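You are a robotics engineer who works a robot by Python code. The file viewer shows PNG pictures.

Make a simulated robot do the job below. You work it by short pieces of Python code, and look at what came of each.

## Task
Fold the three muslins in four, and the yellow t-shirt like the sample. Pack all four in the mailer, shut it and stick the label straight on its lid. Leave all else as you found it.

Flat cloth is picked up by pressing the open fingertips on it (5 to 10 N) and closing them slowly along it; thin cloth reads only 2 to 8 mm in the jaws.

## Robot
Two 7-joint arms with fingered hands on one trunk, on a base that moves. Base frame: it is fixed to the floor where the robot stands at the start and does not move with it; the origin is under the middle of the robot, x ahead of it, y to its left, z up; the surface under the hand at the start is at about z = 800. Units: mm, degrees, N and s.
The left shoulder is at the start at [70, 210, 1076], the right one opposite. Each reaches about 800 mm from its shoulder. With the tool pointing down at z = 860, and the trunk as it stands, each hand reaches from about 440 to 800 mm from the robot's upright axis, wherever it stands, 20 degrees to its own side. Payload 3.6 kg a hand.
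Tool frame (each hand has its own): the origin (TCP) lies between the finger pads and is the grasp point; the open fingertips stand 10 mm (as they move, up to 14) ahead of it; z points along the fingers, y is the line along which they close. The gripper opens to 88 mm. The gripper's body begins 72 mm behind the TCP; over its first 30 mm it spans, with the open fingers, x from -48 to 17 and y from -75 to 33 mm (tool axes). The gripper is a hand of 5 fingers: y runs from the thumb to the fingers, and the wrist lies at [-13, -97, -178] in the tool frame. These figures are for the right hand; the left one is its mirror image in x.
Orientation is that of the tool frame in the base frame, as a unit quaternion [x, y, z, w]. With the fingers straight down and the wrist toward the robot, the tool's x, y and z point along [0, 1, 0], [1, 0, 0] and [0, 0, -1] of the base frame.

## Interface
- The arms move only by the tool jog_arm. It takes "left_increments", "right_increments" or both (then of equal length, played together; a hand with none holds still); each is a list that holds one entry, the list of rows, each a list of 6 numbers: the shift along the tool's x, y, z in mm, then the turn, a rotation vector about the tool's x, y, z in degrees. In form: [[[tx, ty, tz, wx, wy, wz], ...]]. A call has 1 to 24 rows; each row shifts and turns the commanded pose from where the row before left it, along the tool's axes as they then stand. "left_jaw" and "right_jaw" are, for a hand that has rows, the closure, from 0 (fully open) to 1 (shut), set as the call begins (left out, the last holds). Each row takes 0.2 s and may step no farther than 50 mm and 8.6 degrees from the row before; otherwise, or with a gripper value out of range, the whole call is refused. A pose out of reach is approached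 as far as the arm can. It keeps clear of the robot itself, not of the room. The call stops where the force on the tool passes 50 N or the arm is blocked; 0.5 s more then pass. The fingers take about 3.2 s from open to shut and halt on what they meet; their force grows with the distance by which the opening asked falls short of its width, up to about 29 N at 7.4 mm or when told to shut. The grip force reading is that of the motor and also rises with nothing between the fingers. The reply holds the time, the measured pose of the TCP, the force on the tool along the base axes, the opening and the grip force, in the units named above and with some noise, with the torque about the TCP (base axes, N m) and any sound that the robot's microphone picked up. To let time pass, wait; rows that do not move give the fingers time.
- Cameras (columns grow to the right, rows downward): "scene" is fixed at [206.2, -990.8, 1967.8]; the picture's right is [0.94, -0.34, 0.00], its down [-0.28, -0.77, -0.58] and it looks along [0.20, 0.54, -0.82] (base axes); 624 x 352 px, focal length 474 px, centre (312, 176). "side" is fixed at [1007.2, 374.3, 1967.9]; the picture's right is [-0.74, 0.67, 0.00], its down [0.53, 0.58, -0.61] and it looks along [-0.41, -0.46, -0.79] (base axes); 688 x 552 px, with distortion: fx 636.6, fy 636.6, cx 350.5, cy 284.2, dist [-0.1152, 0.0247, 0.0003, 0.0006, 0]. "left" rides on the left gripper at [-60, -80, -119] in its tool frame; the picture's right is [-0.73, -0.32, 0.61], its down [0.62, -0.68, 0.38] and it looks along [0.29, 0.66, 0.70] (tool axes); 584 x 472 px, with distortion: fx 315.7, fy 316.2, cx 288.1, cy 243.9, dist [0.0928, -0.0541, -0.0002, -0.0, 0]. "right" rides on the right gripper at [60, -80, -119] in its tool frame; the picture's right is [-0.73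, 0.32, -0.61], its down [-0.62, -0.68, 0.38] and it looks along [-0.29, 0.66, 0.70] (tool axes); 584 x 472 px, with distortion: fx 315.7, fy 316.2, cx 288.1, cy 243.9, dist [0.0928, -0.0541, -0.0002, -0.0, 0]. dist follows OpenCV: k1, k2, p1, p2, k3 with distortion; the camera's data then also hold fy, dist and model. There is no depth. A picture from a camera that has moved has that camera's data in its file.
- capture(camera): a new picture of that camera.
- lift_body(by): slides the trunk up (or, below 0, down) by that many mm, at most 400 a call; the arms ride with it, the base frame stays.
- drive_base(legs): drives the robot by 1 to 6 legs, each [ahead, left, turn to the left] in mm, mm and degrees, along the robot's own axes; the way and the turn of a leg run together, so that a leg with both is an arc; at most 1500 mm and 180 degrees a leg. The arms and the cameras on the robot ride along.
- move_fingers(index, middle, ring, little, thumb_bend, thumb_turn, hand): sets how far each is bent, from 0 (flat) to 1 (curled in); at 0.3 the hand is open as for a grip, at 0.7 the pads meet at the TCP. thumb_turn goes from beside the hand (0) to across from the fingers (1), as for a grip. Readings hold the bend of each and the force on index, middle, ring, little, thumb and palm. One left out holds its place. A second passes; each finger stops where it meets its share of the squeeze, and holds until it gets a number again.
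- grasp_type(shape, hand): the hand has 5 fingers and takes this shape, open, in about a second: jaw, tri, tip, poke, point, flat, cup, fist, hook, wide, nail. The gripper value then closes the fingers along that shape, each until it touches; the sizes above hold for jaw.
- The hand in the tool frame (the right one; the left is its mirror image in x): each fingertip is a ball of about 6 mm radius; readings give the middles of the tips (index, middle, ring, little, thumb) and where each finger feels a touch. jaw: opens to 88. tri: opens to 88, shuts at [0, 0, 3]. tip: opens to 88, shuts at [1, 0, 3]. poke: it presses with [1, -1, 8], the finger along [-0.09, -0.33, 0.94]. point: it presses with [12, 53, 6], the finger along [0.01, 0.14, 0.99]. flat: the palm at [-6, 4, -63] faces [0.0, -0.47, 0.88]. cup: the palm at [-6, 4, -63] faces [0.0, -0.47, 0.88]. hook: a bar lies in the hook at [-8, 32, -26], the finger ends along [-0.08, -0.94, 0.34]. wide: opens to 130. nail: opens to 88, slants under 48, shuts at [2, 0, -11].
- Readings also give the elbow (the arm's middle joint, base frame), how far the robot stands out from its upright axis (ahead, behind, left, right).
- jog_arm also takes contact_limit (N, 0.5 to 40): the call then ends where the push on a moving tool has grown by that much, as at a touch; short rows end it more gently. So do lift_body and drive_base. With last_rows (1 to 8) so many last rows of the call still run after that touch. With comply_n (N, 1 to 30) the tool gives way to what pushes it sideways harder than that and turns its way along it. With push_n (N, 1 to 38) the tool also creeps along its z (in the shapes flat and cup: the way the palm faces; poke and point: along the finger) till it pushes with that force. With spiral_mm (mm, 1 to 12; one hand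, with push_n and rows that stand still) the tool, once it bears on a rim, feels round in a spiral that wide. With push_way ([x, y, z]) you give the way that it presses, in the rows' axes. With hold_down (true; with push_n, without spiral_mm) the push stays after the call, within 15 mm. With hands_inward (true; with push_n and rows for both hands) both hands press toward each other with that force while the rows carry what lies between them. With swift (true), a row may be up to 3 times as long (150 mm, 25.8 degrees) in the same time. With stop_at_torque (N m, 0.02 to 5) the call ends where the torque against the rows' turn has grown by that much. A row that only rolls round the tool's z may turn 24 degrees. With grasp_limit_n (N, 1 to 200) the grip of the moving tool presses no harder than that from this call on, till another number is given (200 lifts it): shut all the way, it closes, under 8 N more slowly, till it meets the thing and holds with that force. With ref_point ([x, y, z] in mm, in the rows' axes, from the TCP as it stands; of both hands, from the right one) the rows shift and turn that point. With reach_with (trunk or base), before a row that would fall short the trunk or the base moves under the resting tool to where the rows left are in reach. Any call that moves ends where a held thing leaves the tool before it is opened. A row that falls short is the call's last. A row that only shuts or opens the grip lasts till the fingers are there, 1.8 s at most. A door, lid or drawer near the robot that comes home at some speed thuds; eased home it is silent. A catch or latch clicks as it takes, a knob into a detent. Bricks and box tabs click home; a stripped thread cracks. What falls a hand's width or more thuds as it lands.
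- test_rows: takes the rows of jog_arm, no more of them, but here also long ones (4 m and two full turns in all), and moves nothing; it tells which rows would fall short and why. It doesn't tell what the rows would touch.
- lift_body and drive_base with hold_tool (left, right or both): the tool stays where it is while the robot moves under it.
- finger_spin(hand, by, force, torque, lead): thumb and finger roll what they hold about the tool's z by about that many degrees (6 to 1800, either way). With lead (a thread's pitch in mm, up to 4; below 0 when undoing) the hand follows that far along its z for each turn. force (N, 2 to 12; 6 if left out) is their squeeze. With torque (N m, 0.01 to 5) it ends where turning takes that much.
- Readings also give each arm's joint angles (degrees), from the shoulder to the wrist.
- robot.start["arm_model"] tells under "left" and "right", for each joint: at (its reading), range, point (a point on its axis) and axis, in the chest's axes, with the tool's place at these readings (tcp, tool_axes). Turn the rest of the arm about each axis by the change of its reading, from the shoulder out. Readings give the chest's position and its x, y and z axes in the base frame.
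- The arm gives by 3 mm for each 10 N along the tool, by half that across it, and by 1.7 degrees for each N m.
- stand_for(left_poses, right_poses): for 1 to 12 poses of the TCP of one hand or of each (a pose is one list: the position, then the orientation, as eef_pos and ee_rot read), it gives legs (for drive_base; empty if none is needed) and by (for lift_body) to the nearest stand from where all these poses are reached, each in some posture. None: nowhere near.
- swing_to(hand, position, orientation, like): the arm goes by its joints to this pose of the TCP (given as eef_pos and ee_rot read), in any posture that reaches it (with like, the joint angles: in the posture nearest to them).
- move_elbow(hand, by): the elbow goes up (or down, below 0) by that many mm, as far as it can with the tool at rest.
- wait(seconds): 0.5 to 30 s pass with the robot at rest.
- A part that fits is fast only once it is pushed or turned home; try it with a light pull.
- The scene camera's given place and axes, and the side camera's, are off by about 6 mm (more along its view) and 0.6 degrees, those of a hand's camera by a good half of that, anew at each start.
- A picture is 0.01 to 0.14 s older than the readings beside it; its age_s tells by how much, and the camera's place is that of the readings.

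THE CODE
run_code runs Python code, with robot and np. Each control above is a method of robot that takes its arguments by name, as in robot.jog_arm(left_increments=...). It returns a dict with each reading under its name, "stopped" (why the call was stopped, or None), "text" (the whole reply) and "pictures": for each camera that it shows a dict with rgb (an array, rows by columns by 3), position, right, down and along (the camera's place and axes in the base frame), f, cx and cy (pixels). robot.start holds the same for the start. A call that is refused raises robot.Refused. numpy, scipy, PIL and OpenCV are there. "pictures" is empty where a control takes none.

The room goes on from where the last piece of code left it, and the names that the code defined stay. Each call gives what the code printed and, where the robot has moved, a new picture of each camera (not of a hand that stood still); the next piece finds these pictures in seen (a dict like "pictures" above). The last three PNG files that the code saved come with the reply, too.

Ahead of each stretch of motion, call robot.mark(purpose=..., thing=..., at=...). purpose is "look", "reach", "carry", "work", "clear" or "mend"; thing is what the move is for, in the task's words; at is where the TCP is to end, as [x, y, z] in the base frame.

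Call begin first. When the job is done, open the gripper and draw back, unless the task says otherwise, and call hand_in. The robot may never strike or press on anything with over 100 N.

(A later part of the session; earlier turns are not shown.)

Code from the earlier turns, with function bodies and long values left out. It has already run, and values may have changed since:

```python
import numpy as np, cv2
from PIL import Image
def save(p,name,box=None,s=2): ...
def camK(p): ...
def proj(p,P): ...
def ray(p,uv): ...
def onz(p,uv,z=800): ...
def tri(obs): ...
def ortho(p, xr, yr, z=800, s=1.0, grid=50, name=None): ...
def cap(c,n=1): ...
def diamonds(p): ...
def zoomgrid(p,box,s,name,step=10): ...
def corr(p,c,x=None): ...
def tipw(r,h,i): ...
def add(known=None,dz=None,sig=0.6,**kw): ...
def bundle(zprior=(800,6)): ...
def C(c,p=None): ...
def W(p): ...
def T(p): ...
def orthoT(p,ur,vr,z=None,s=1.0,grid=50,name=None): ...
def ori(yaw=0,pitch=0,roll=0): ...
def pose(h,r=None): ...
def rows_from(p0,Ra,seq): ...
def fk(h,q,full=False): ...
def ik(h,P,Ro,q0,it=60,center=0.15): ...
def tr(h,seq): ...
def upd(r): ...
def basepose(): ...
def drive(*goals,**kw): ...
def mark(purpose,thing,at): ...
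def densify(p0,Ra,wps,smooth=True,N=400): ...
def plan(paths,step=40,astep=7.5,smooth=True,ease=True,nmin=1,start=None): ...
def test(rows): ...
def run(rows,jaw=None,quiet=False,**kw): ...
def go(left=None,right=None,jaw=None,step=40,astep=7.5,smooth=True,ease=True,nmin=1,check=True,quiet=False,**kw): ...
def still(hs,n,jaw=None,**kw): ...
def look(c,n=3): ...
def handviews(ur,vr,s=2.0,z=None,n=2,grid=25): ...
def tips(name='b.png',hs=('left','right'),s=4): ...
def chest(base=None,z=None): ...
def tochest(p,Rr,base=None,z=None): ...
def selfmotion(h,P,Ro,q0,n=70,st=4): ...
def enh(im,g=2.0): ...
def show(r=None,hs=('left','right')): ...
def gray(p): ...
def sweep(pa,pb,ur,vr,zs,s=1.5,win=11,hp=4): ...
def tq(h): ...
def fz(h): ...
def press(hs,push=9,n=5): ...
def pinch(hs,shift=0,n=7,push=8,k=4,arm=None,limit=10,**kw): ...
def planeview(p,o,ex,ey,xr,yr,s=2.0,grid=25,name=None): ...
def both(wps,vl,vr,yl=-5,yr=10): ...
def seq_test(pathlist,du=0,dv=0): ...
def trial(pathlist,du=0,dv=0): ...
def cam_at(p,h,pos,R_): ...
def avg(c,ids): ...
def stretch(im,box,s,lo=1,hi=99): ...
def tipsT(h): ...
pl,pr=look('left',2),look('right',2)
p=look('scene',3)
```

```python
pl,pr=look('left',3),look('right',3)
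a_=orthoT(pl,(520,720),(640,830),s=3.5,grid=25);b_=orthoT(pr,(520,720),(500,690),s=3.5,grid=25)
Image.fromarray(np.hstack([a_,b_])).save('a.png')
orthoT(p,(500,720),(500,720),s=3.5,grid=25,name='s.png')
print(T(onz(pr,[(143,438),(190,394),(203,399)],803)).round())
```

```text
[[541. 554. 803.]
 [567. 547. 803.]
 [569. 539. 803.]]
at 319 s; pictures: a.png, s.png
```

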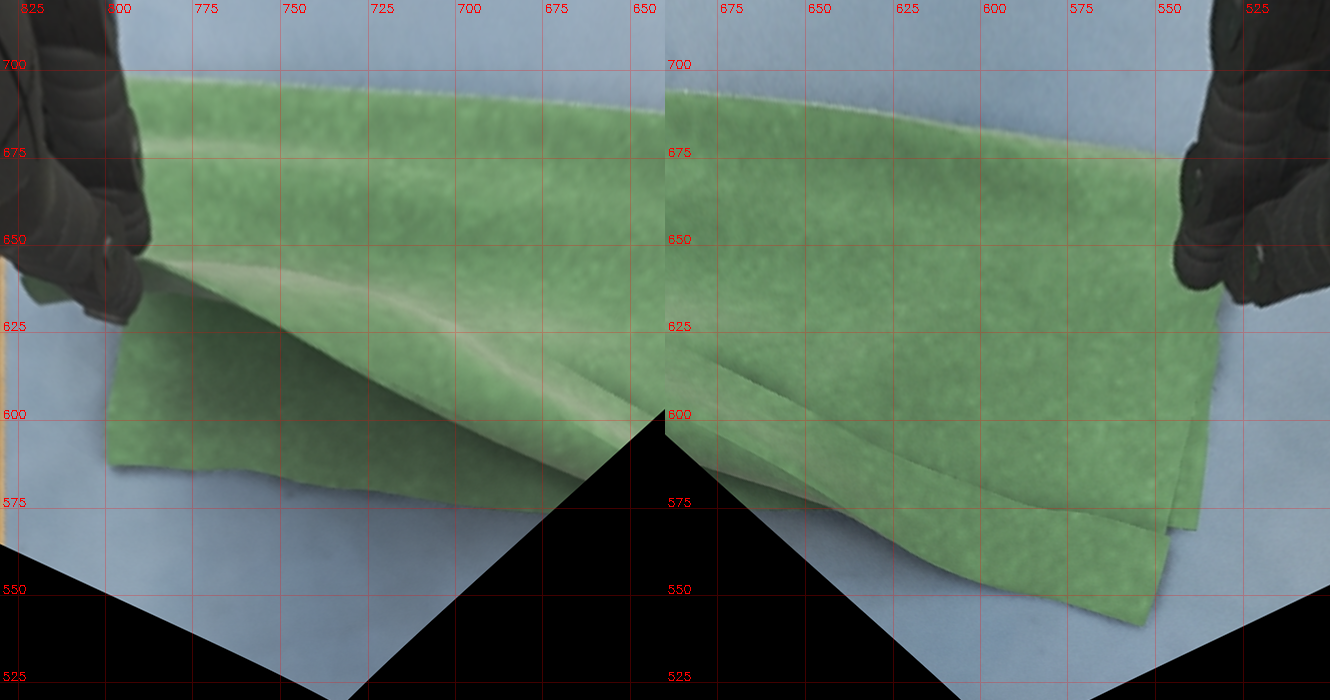

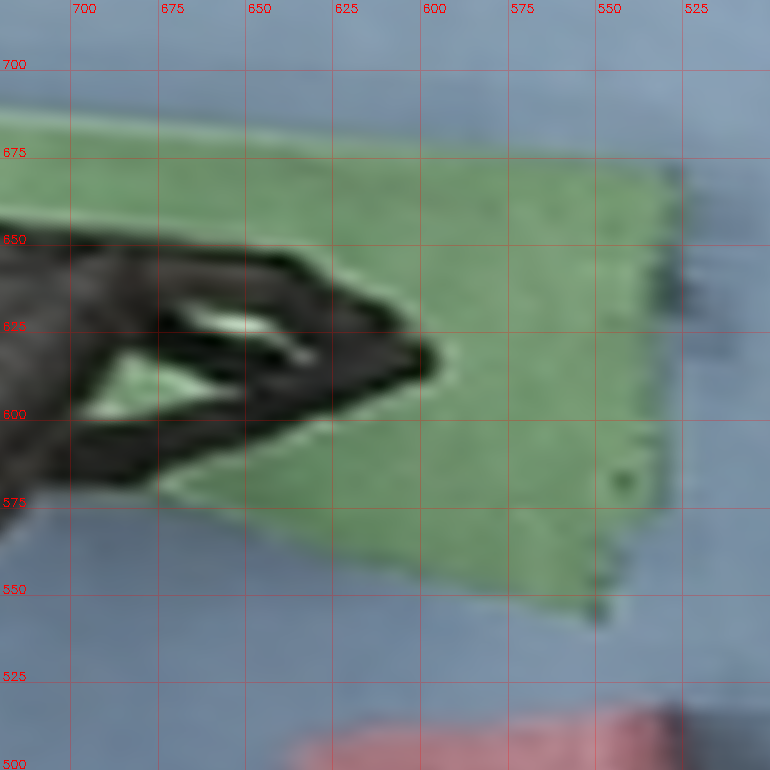

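```python
mark('mend','green muslin top edge',[572,564,812])
rows=plan({'right':[([580,562,845],ori(0,0)),([573,564,817],ori(-3,0))]},step=12,nmin=8)
if test(rows):
    r=run(rows,jaw=0.56,quiet=True)
    a=press(['right'],push=10)
    tips('c.png',['right'])
    r=pinch(['right'],shift=4,push=9,n=10,limit=12,arm=a)
    tips('t.png',['right'])
    r=go(right=[([580,564,824],ori(-3,0)),([604,560,866],ori(2,0))],step=14)
    pl,pr=look('left',2),look('right',2)
    save(np.hstack([pl['rgb'],pr['rgb']]),'b.png',None,1.4)
```

```text
t 322.8 stopped: None base [77.6, 652.7, 0.0]
  right [573.5 564.7 810.9] ypr [-2.7  0.5 -0.1] F [-2.1 -1.2 10.3] tq(tool) [-0.36 -0.08  0.09] gap 39.2 gf 0.0 ff [0.1, 0.0, 0.1, 0.0, 0.0, 0.0] q [102, 33, -120, 120, 46, -69, 104]
right push 9.6 arm toward fingers 33.3 half span 25.6
t 325.3 stopped: None base [77.6, 652.8, 0.0]
  right [576.8 564.5 811.7] ypr [-2.7  0.5 -0.1] F [-1.5  1.2  9.3] tq(tool) [ 0.01 -0.01  0.02] gap 0.0 gf 11.8 ff [0.0, 0.0, 0.0, 0.0, 0.0, 0.1] q [102, 33, -119, 119, 47, -69, 103]
t 327.6 stopped: None base [77.6, 652.7, 0.0]
  right [604.3 559.  862.8] ypr [ 1.9 -0.   0. ] F [-1.7  0.1 -0.8] tq(tool) [-0.26 -0.02  0.03] gap 0.0 gf 11.4 ff [0.1, 0.1, 0.1, 0.0, 0.1, 0.0] q [108, 36, -117, 115, 57, -64, 90]
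at 328 s; pictures: scene, right, side, c.png, t.png, b.png
```

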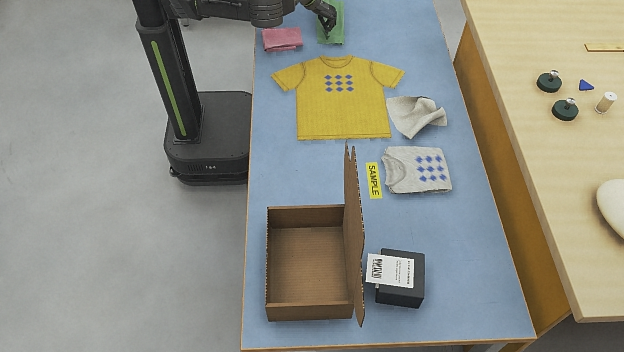

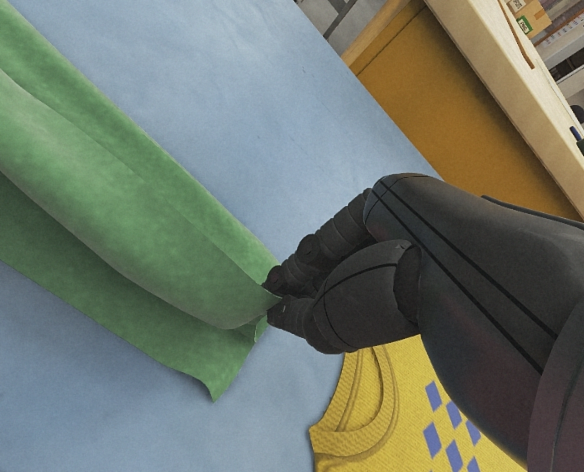

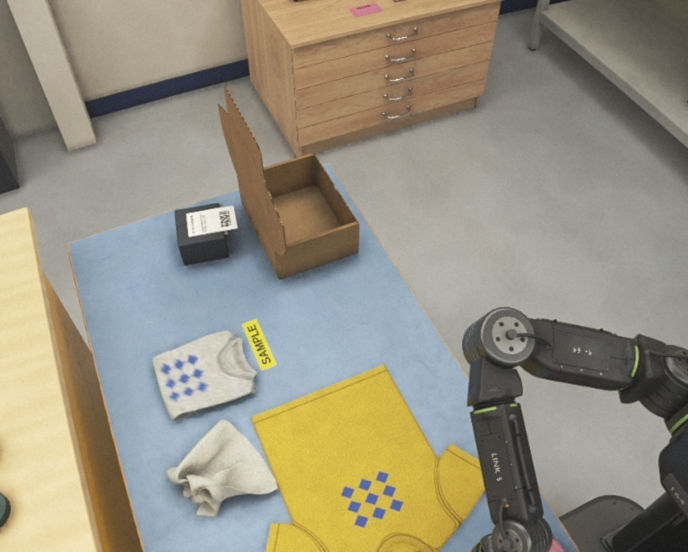

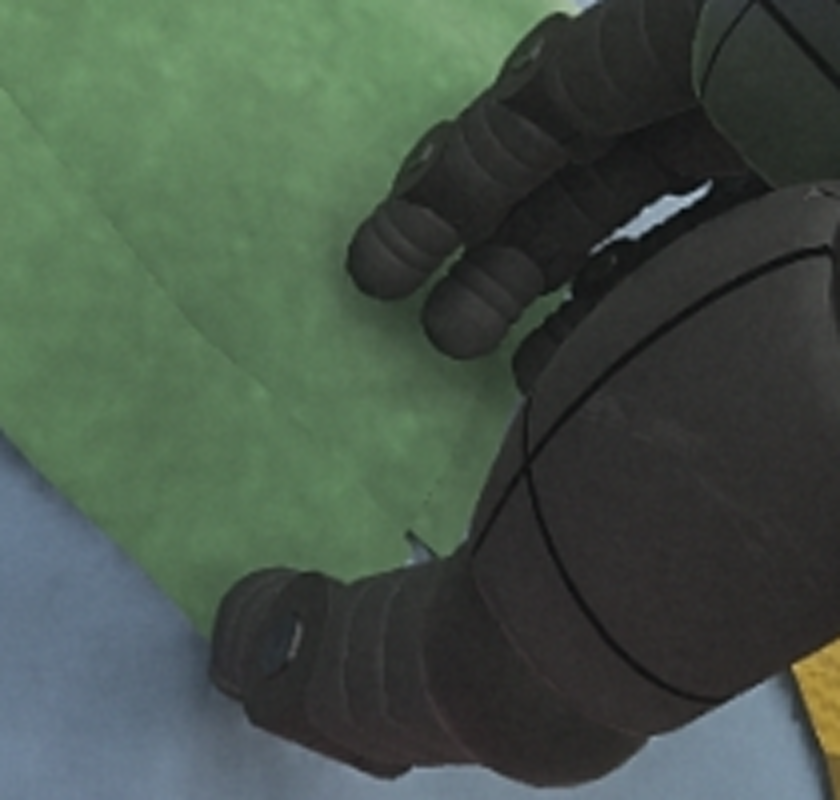

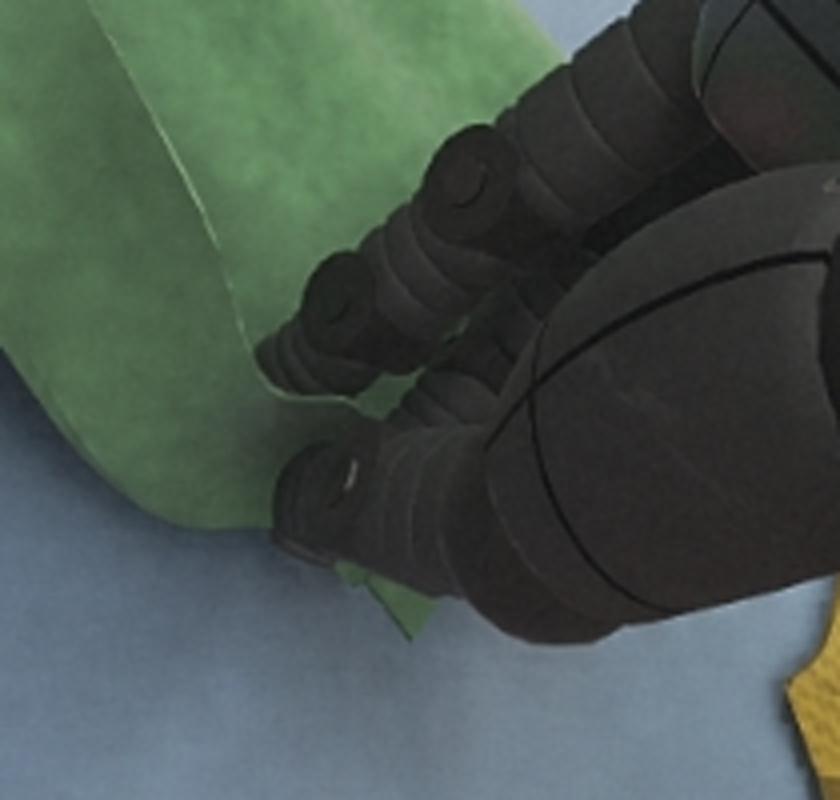

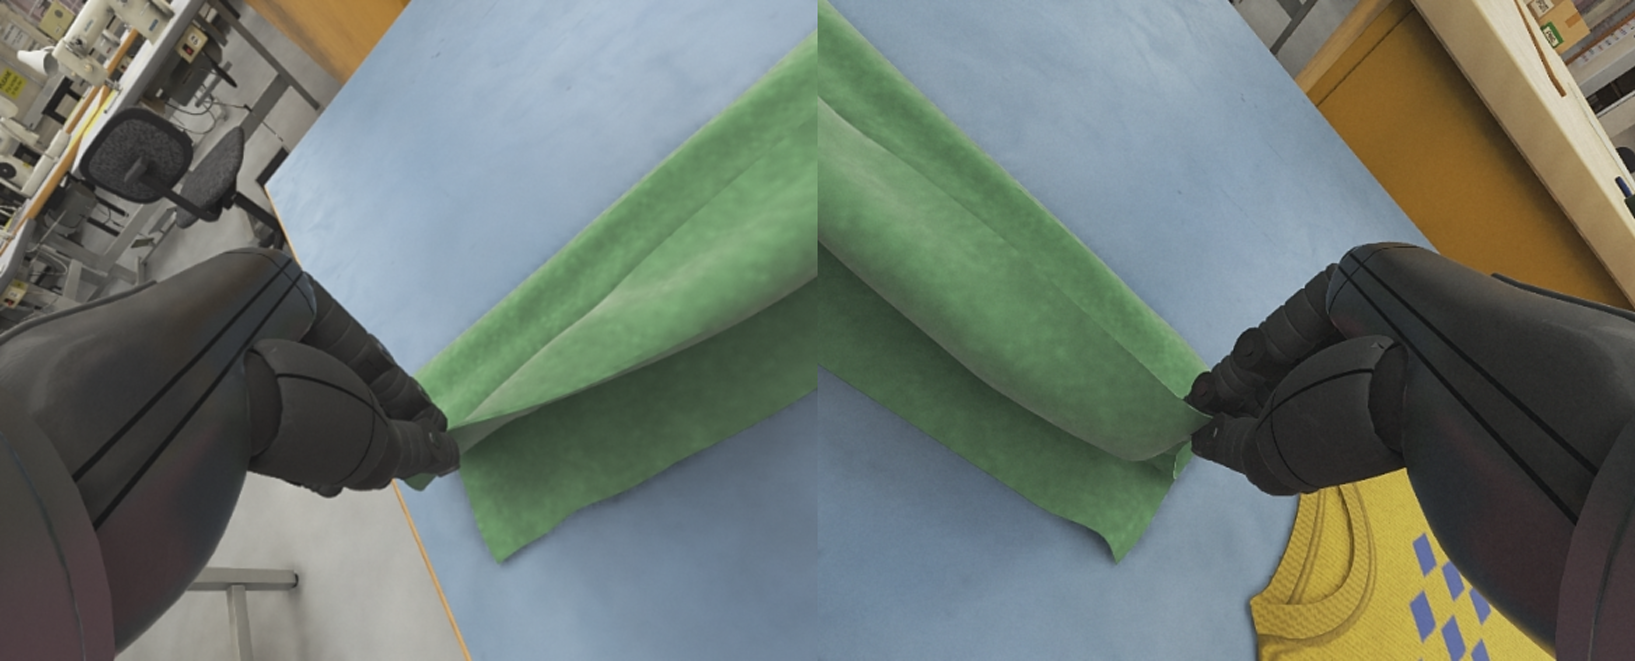

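```python
mark('mend','green muslin first fold',[726,781,912])
r=go(left=[([665,779,900],ori(-5,4)),([726,781,912],ori(-5,6))],right=[([655,555,905],ori(2,4)),([712,550,925],ori(2,6))],step=16)
pl,pr=look('left',2),look('right',2)
save(np.hstack([pl['rgb'],pr['rgb']]),'b.png',None,1.4)
p=look('scene',4);save(p,'s.png',(290,0,380,60),12);orthoT(p,(520,780),(500,800),s=3,grid=25,name='c.png')
```

```text
t 330.8 stopped: None base [77.6, 652.7, 0.0]
  left [725.9 781.5 911.9] ypr [-4.8  5.8 -0.2] F [-0.5 -1.3  0.4] tq(tool) [-0.02  0.03 -0.01] gap 0.0 gf 11.2 ff [0.0, 0.1, 0.1, 0.0, 0.1, 0.1] q [105, 35, -110, 90, 63, -54, 64]
  right [711.9 550.  924.3] ypr [2.1 5.9 0.1] F [-1.5  1.1  0. ] tq(tool) [-0.15 -0.06  0.05] gap 0.0 gf 12.6 ff [0.1, 0.1, 0.1, 0.0, 0.0, 0.0] q [109, 31, -113, 93, 64, -57, 73]
at 332 s; pictures: scene, right, left, side, b.png, s.png, c.png
```

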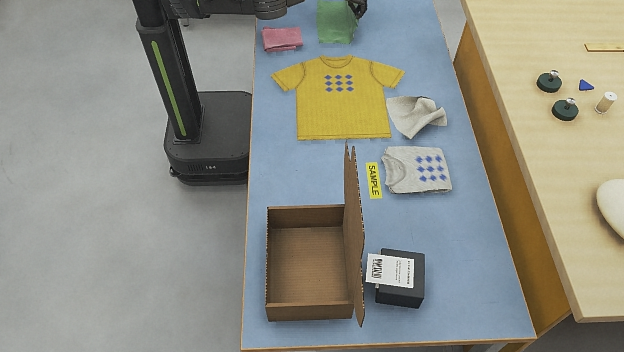

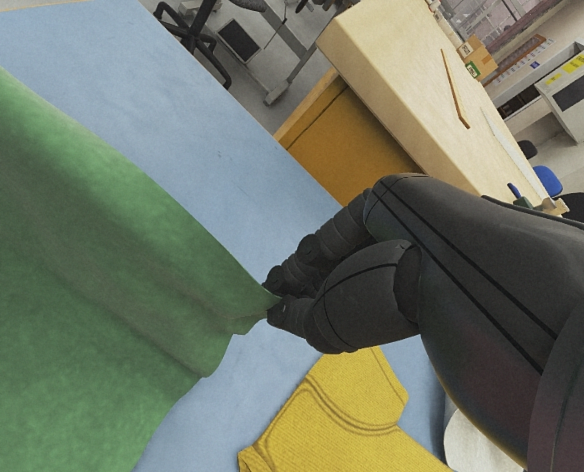

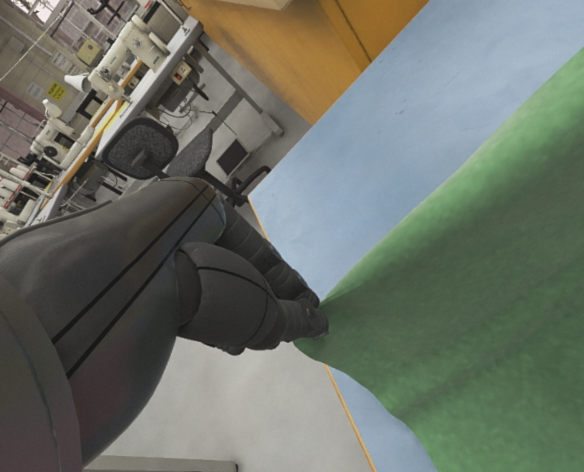

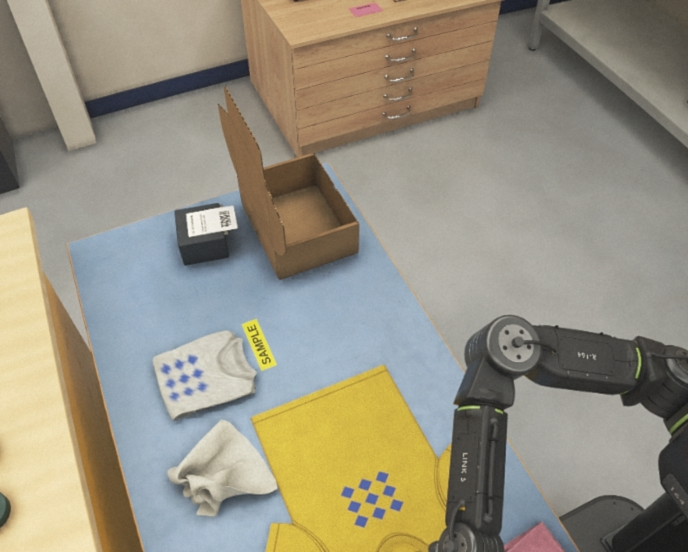

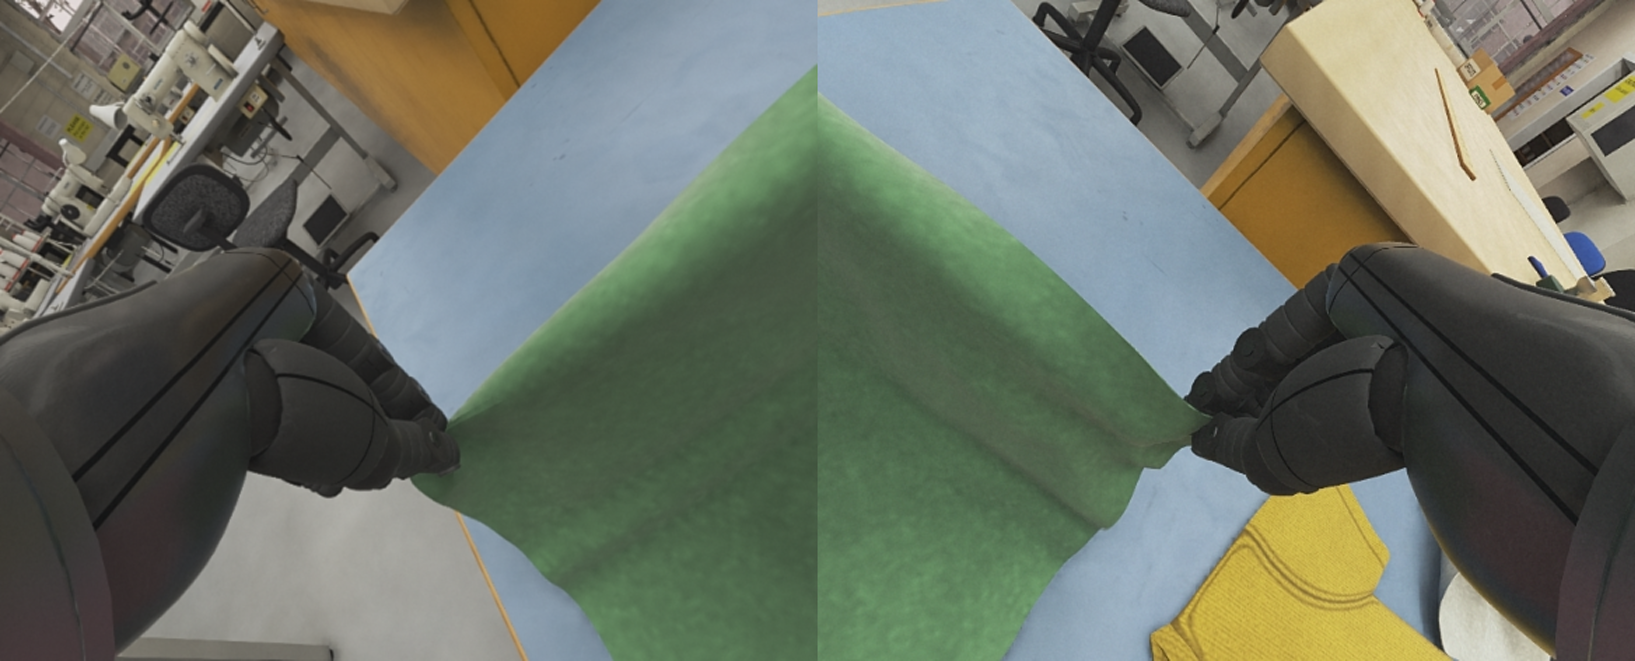

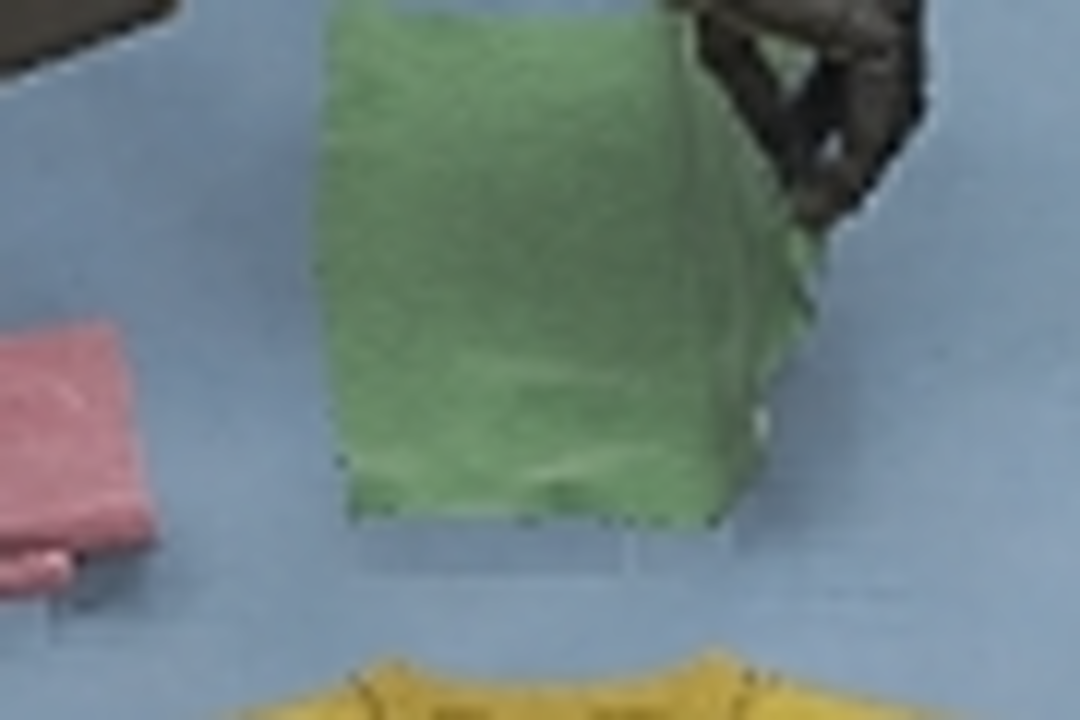

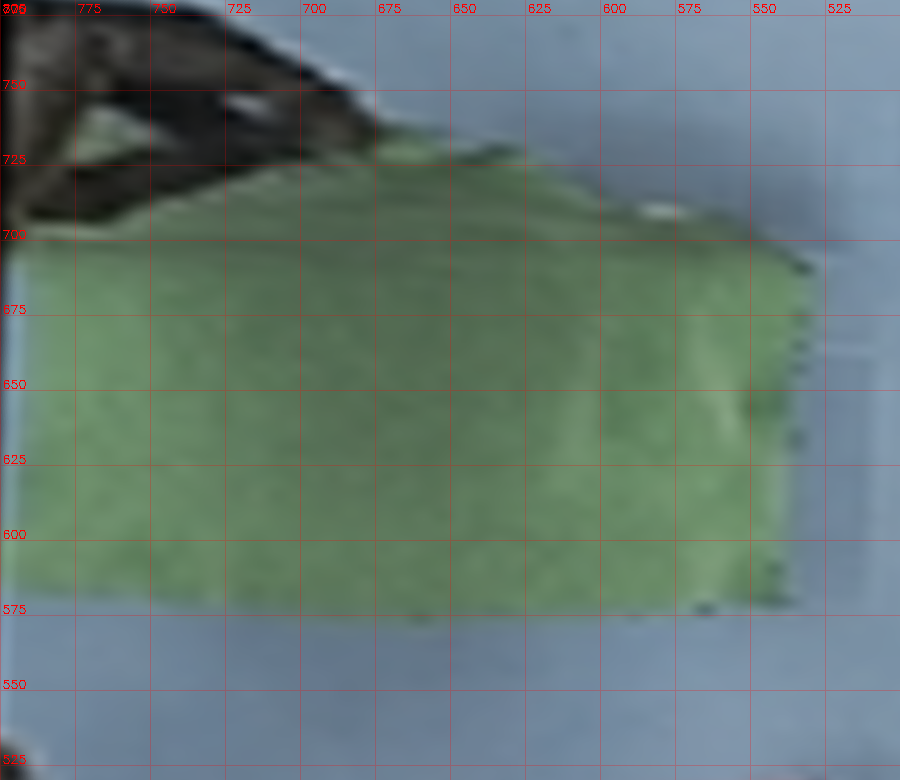

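```python
mark('work','green muslin first fold',[614,781,821])
r=go(left=[([704,781,897],ori(-5,5)),([664,781,860],ori(-5,3)),([626,781,828],ori(-5,0)),([616,781,821],ori(-5,0))],right=[([692,549,912],ori(2,5)),([644,549,868],ori(2,3)),([600,549,830],ori(2,0)),([588,549,821],ori(2,0))],step=16)
p=look('scene',3);save(p,'s.png',(260,0,400,70),8)
pl,pr=handviews((520,760),(500,830),s=2.4)
save(np.hstack([pl['rgb'],pr['rgb']]),'b.png',None,1.4)
```

```text
t 335.5 stopped: None base [77.6, 652.7, 0.0]
  left [616.  781.4 820.8] ypr [-4.8  0.3 -0.1] F [-0.5 -0.7  0.6] tq(tool) [-0.01 -0.04  0.04] gap 0.0 gf 11.7 ff [0.0, 0.1, 0.0, 0.1, 0.0, 0.0] q [99, 42, -114, 113, 49, -60, 82]
  right [588.1 549.9 821. ] ypr [1.8 0.1 0.2] F [-0.2  1.2  0.4] tq(tool) [-0.02 -0.    0.02] gap 0.0 gf 11.7 ff [0.0, 0.0, 0.1, 0.1, 0.0, 0.0] q [103, 37, -119, 118, 48, -63, 95]
at 336 s; pictures: scene, right, left, side, s.png, a.png, b.png
```

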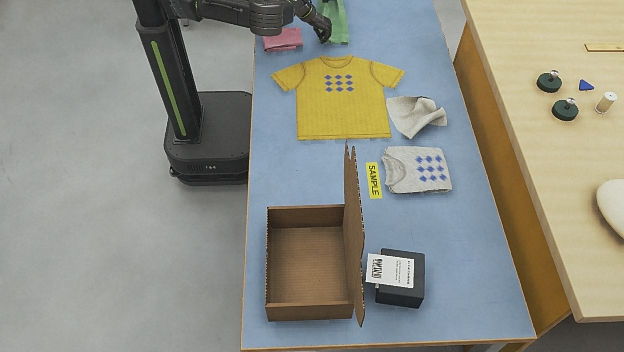

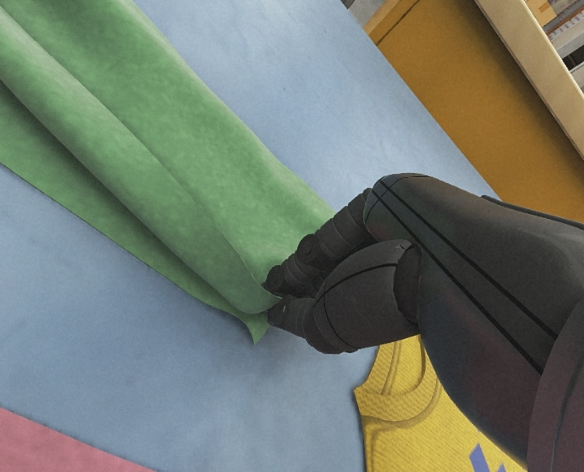

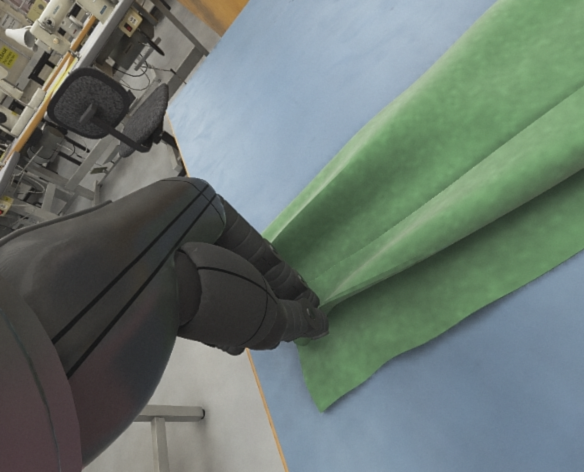

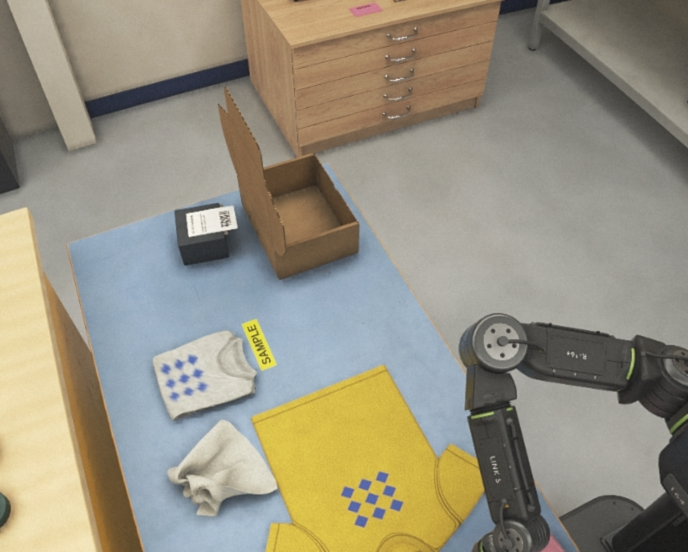

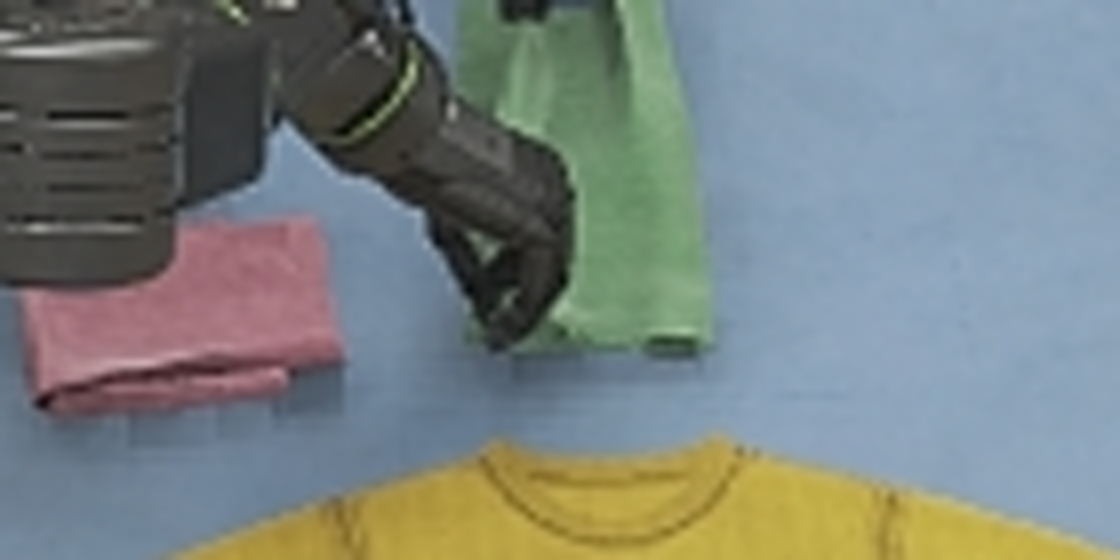

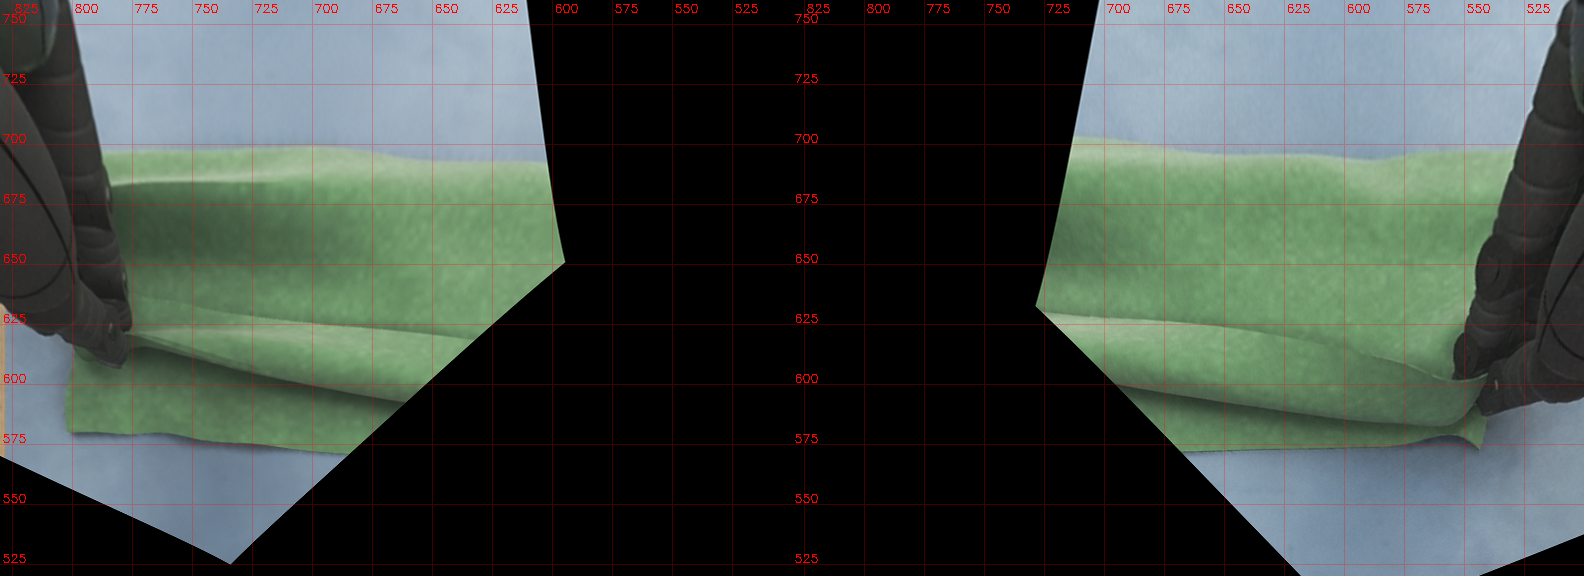

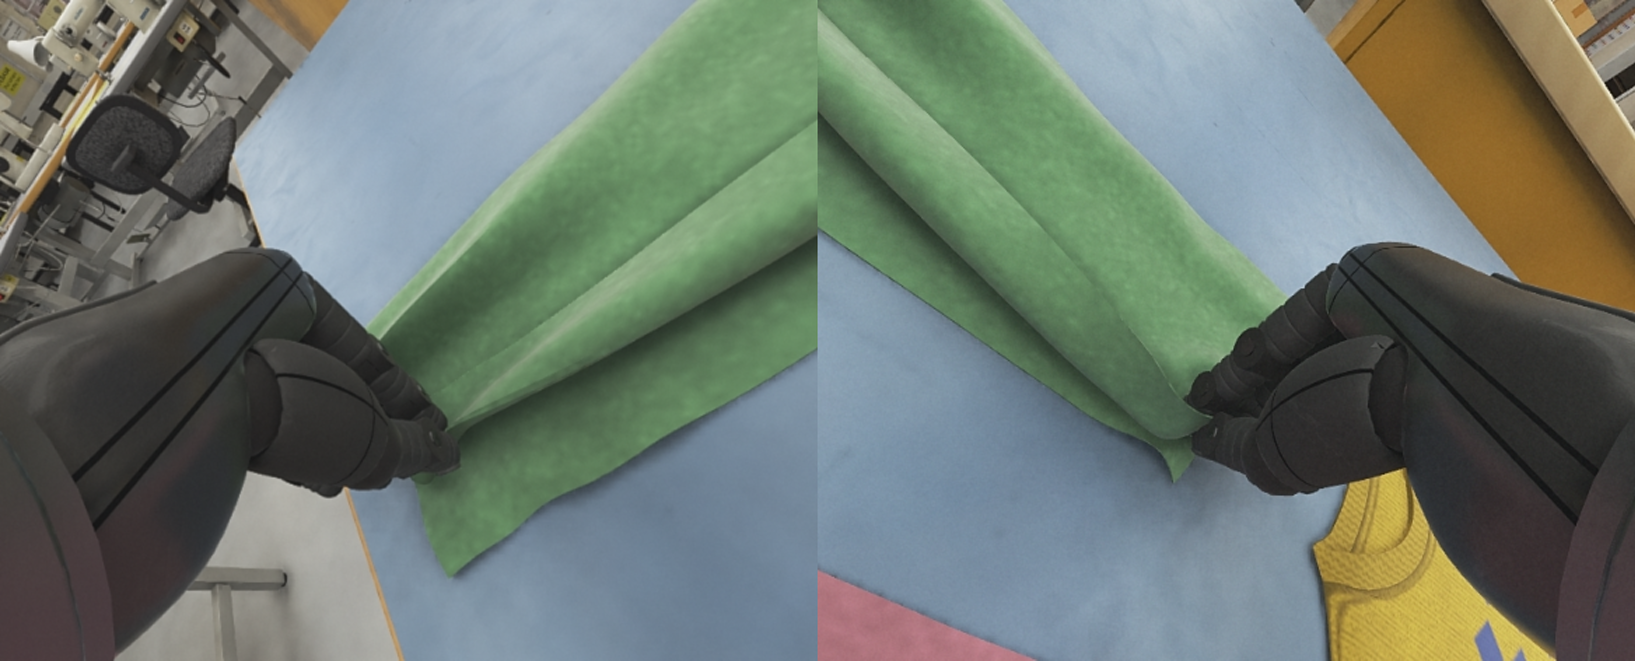

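```python
r=go(left=[([600,781,821],ori(-5,0))],right=[([566,548,819],ori(4,14))],step=8,quiet=True)
r=still(['left'],4,jaw=0.62,quiet=True)
r=go(left=[([606,781,848],ori(-5,0))],step=14)
p=look('scene',3);save(p,'s.png',(260,0,400,70),8)
pl,pr=handviews((520,760),(500,830),s=2.4)
save(np.hstack([pl['rgb'],pr['rgb']]),'b.png',None,1.4)
```

```text
t 340.5 stopped: None base [77.6, 652.7, 0.0]
  left [605.8 780.9 847.8] ypr [-4.8 -0.2  0.1] F [-0.5  0.   0.7] tq(tool) [-0.03 -0.01  0.02] gap 32.2 gf 0.1 ff [0.1, 0.1, 0.0, 0.0, 0.0, 0.1] q [102, 43, -113, 116, 53, -62, 81]
at 342 s; pictures: scene, right, left, side, s.png, a.png, b.png
```

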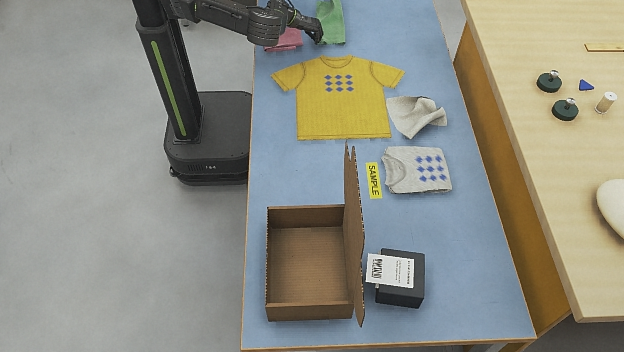

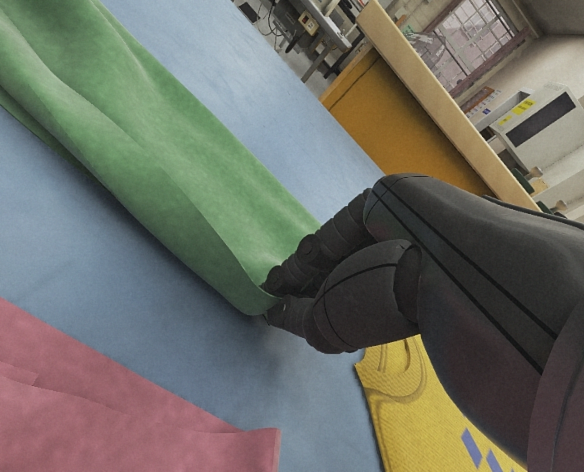

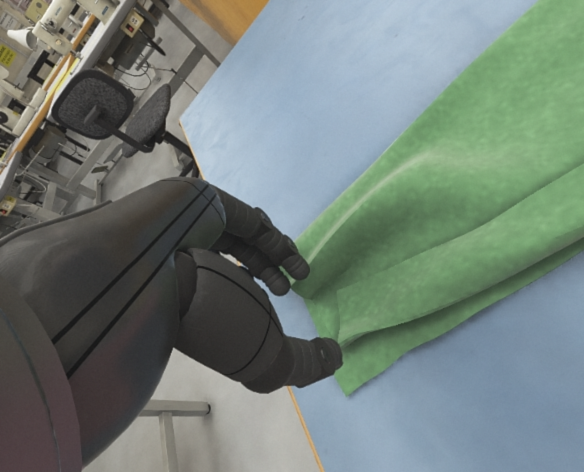

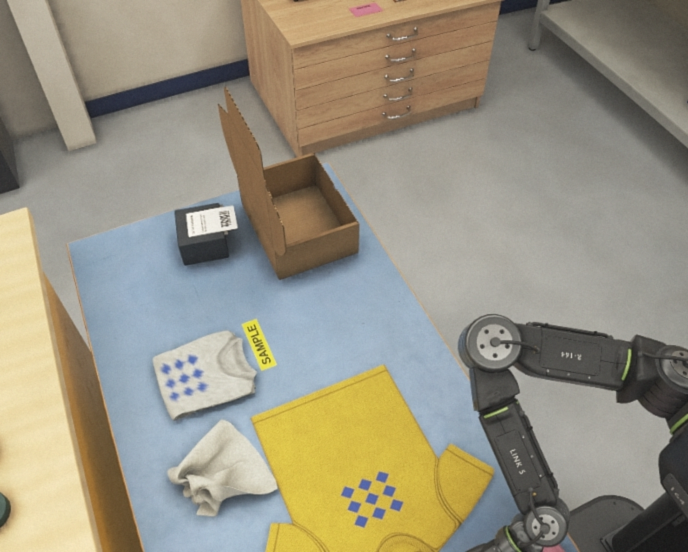

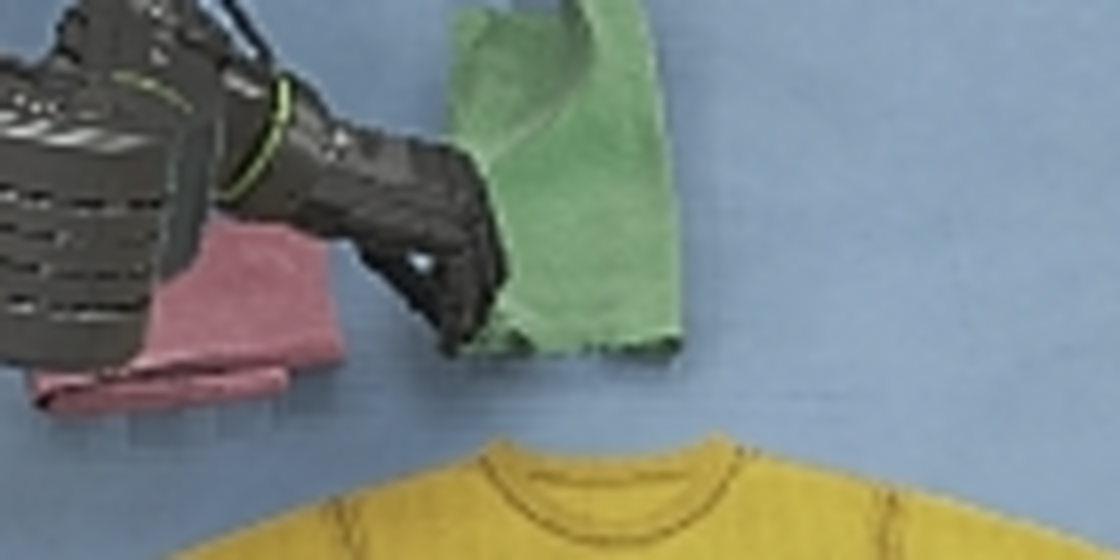

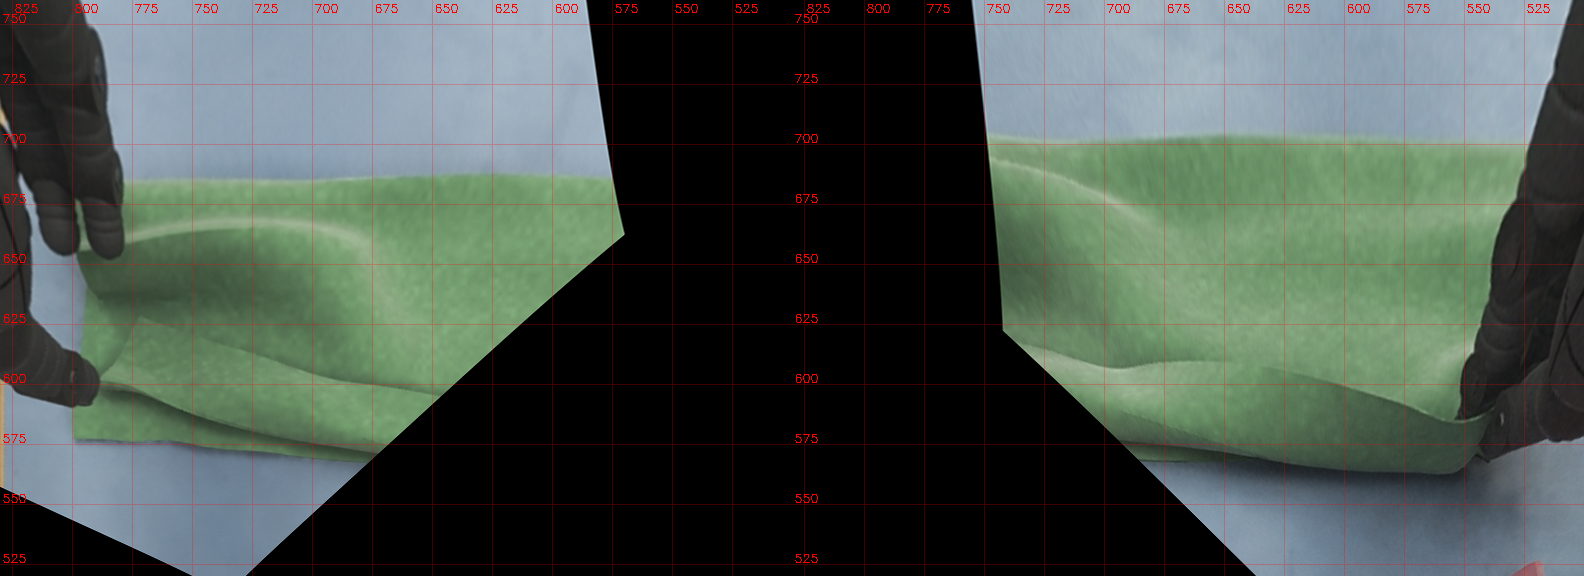

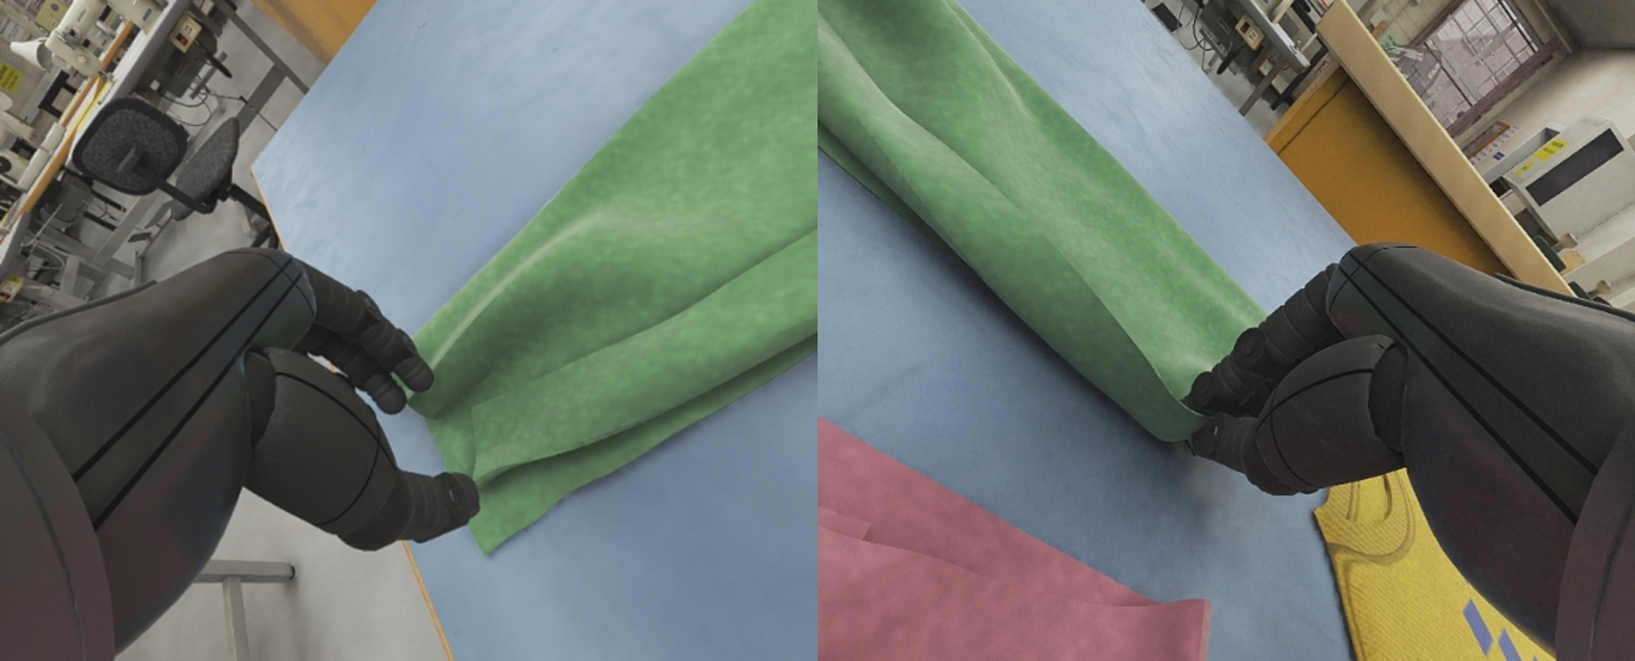

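```python
mark('mend','green muslin top edge',[612,777,814])
r=go(left=[([612,777,814],ori(-5,0))],jaw=0.56,step=12,nmin=6,quiet=True)
tips('c.png',['left'])
r=still(['left'],9,jaw=1,grasp_limit_n=12)
tips('t.png',['left'])
r=go(left=[([616,777,826],ori(-5,0)),([636,778,870],ori(-5,2))],right=[([580,549,832],ori(4,10)),([622,550,878],ori(4,4))],step=14)
pl,pr=look('left',2),look('right',2)
save(np.hstack([pl['rgb'],pr['rgb']]),'b.png',None,1.4)
```

```text
t 348.0 stopped: None base [77.6, 652.7, 0.0]
  left [612.4 776.7 814.4] ypr [-4.8  0.1 -0.2] F [-0.3 -0.6  0.4] tq(tool) [-0.01  0.   -0.01] gap 0.0 gf 11.8 ff [0.1, 0.0, 0.0, 0.1, 0.0, 0.0] q [98, 41, -115, 113, 48, -59, 84]
t 350.3 stopped: None base [77.6, 652.7, 0.0]
  left [636.7 777.9 869.4] ypr [-5.2  1.8  0.3] F [-0.6  0.   0. ] tq(tool) [-0.07 -0.01  0.04] gap 0.0 gf 12.3 ff [0.0, 0.0, 0.0, 0.0, 0.0, 0.0] q [104, 41, -113, 111, 56, -60, 78]
  right [622.6 549.6 877.9] ypr [4.1 4.1 0.2] F [-1.6  0.5 -0.7] tq(tool) [-0.22 -0.09  0.06] gap 0.0 gf 12.1 ff [0.1, 0.0, 0.1, 0.0, 0.0, 0.1] q [109, 38, -117, 115, 54, -61, 87]
at 351 s; pictures: scene, right, left, side, c.png, t.png, b.png
```

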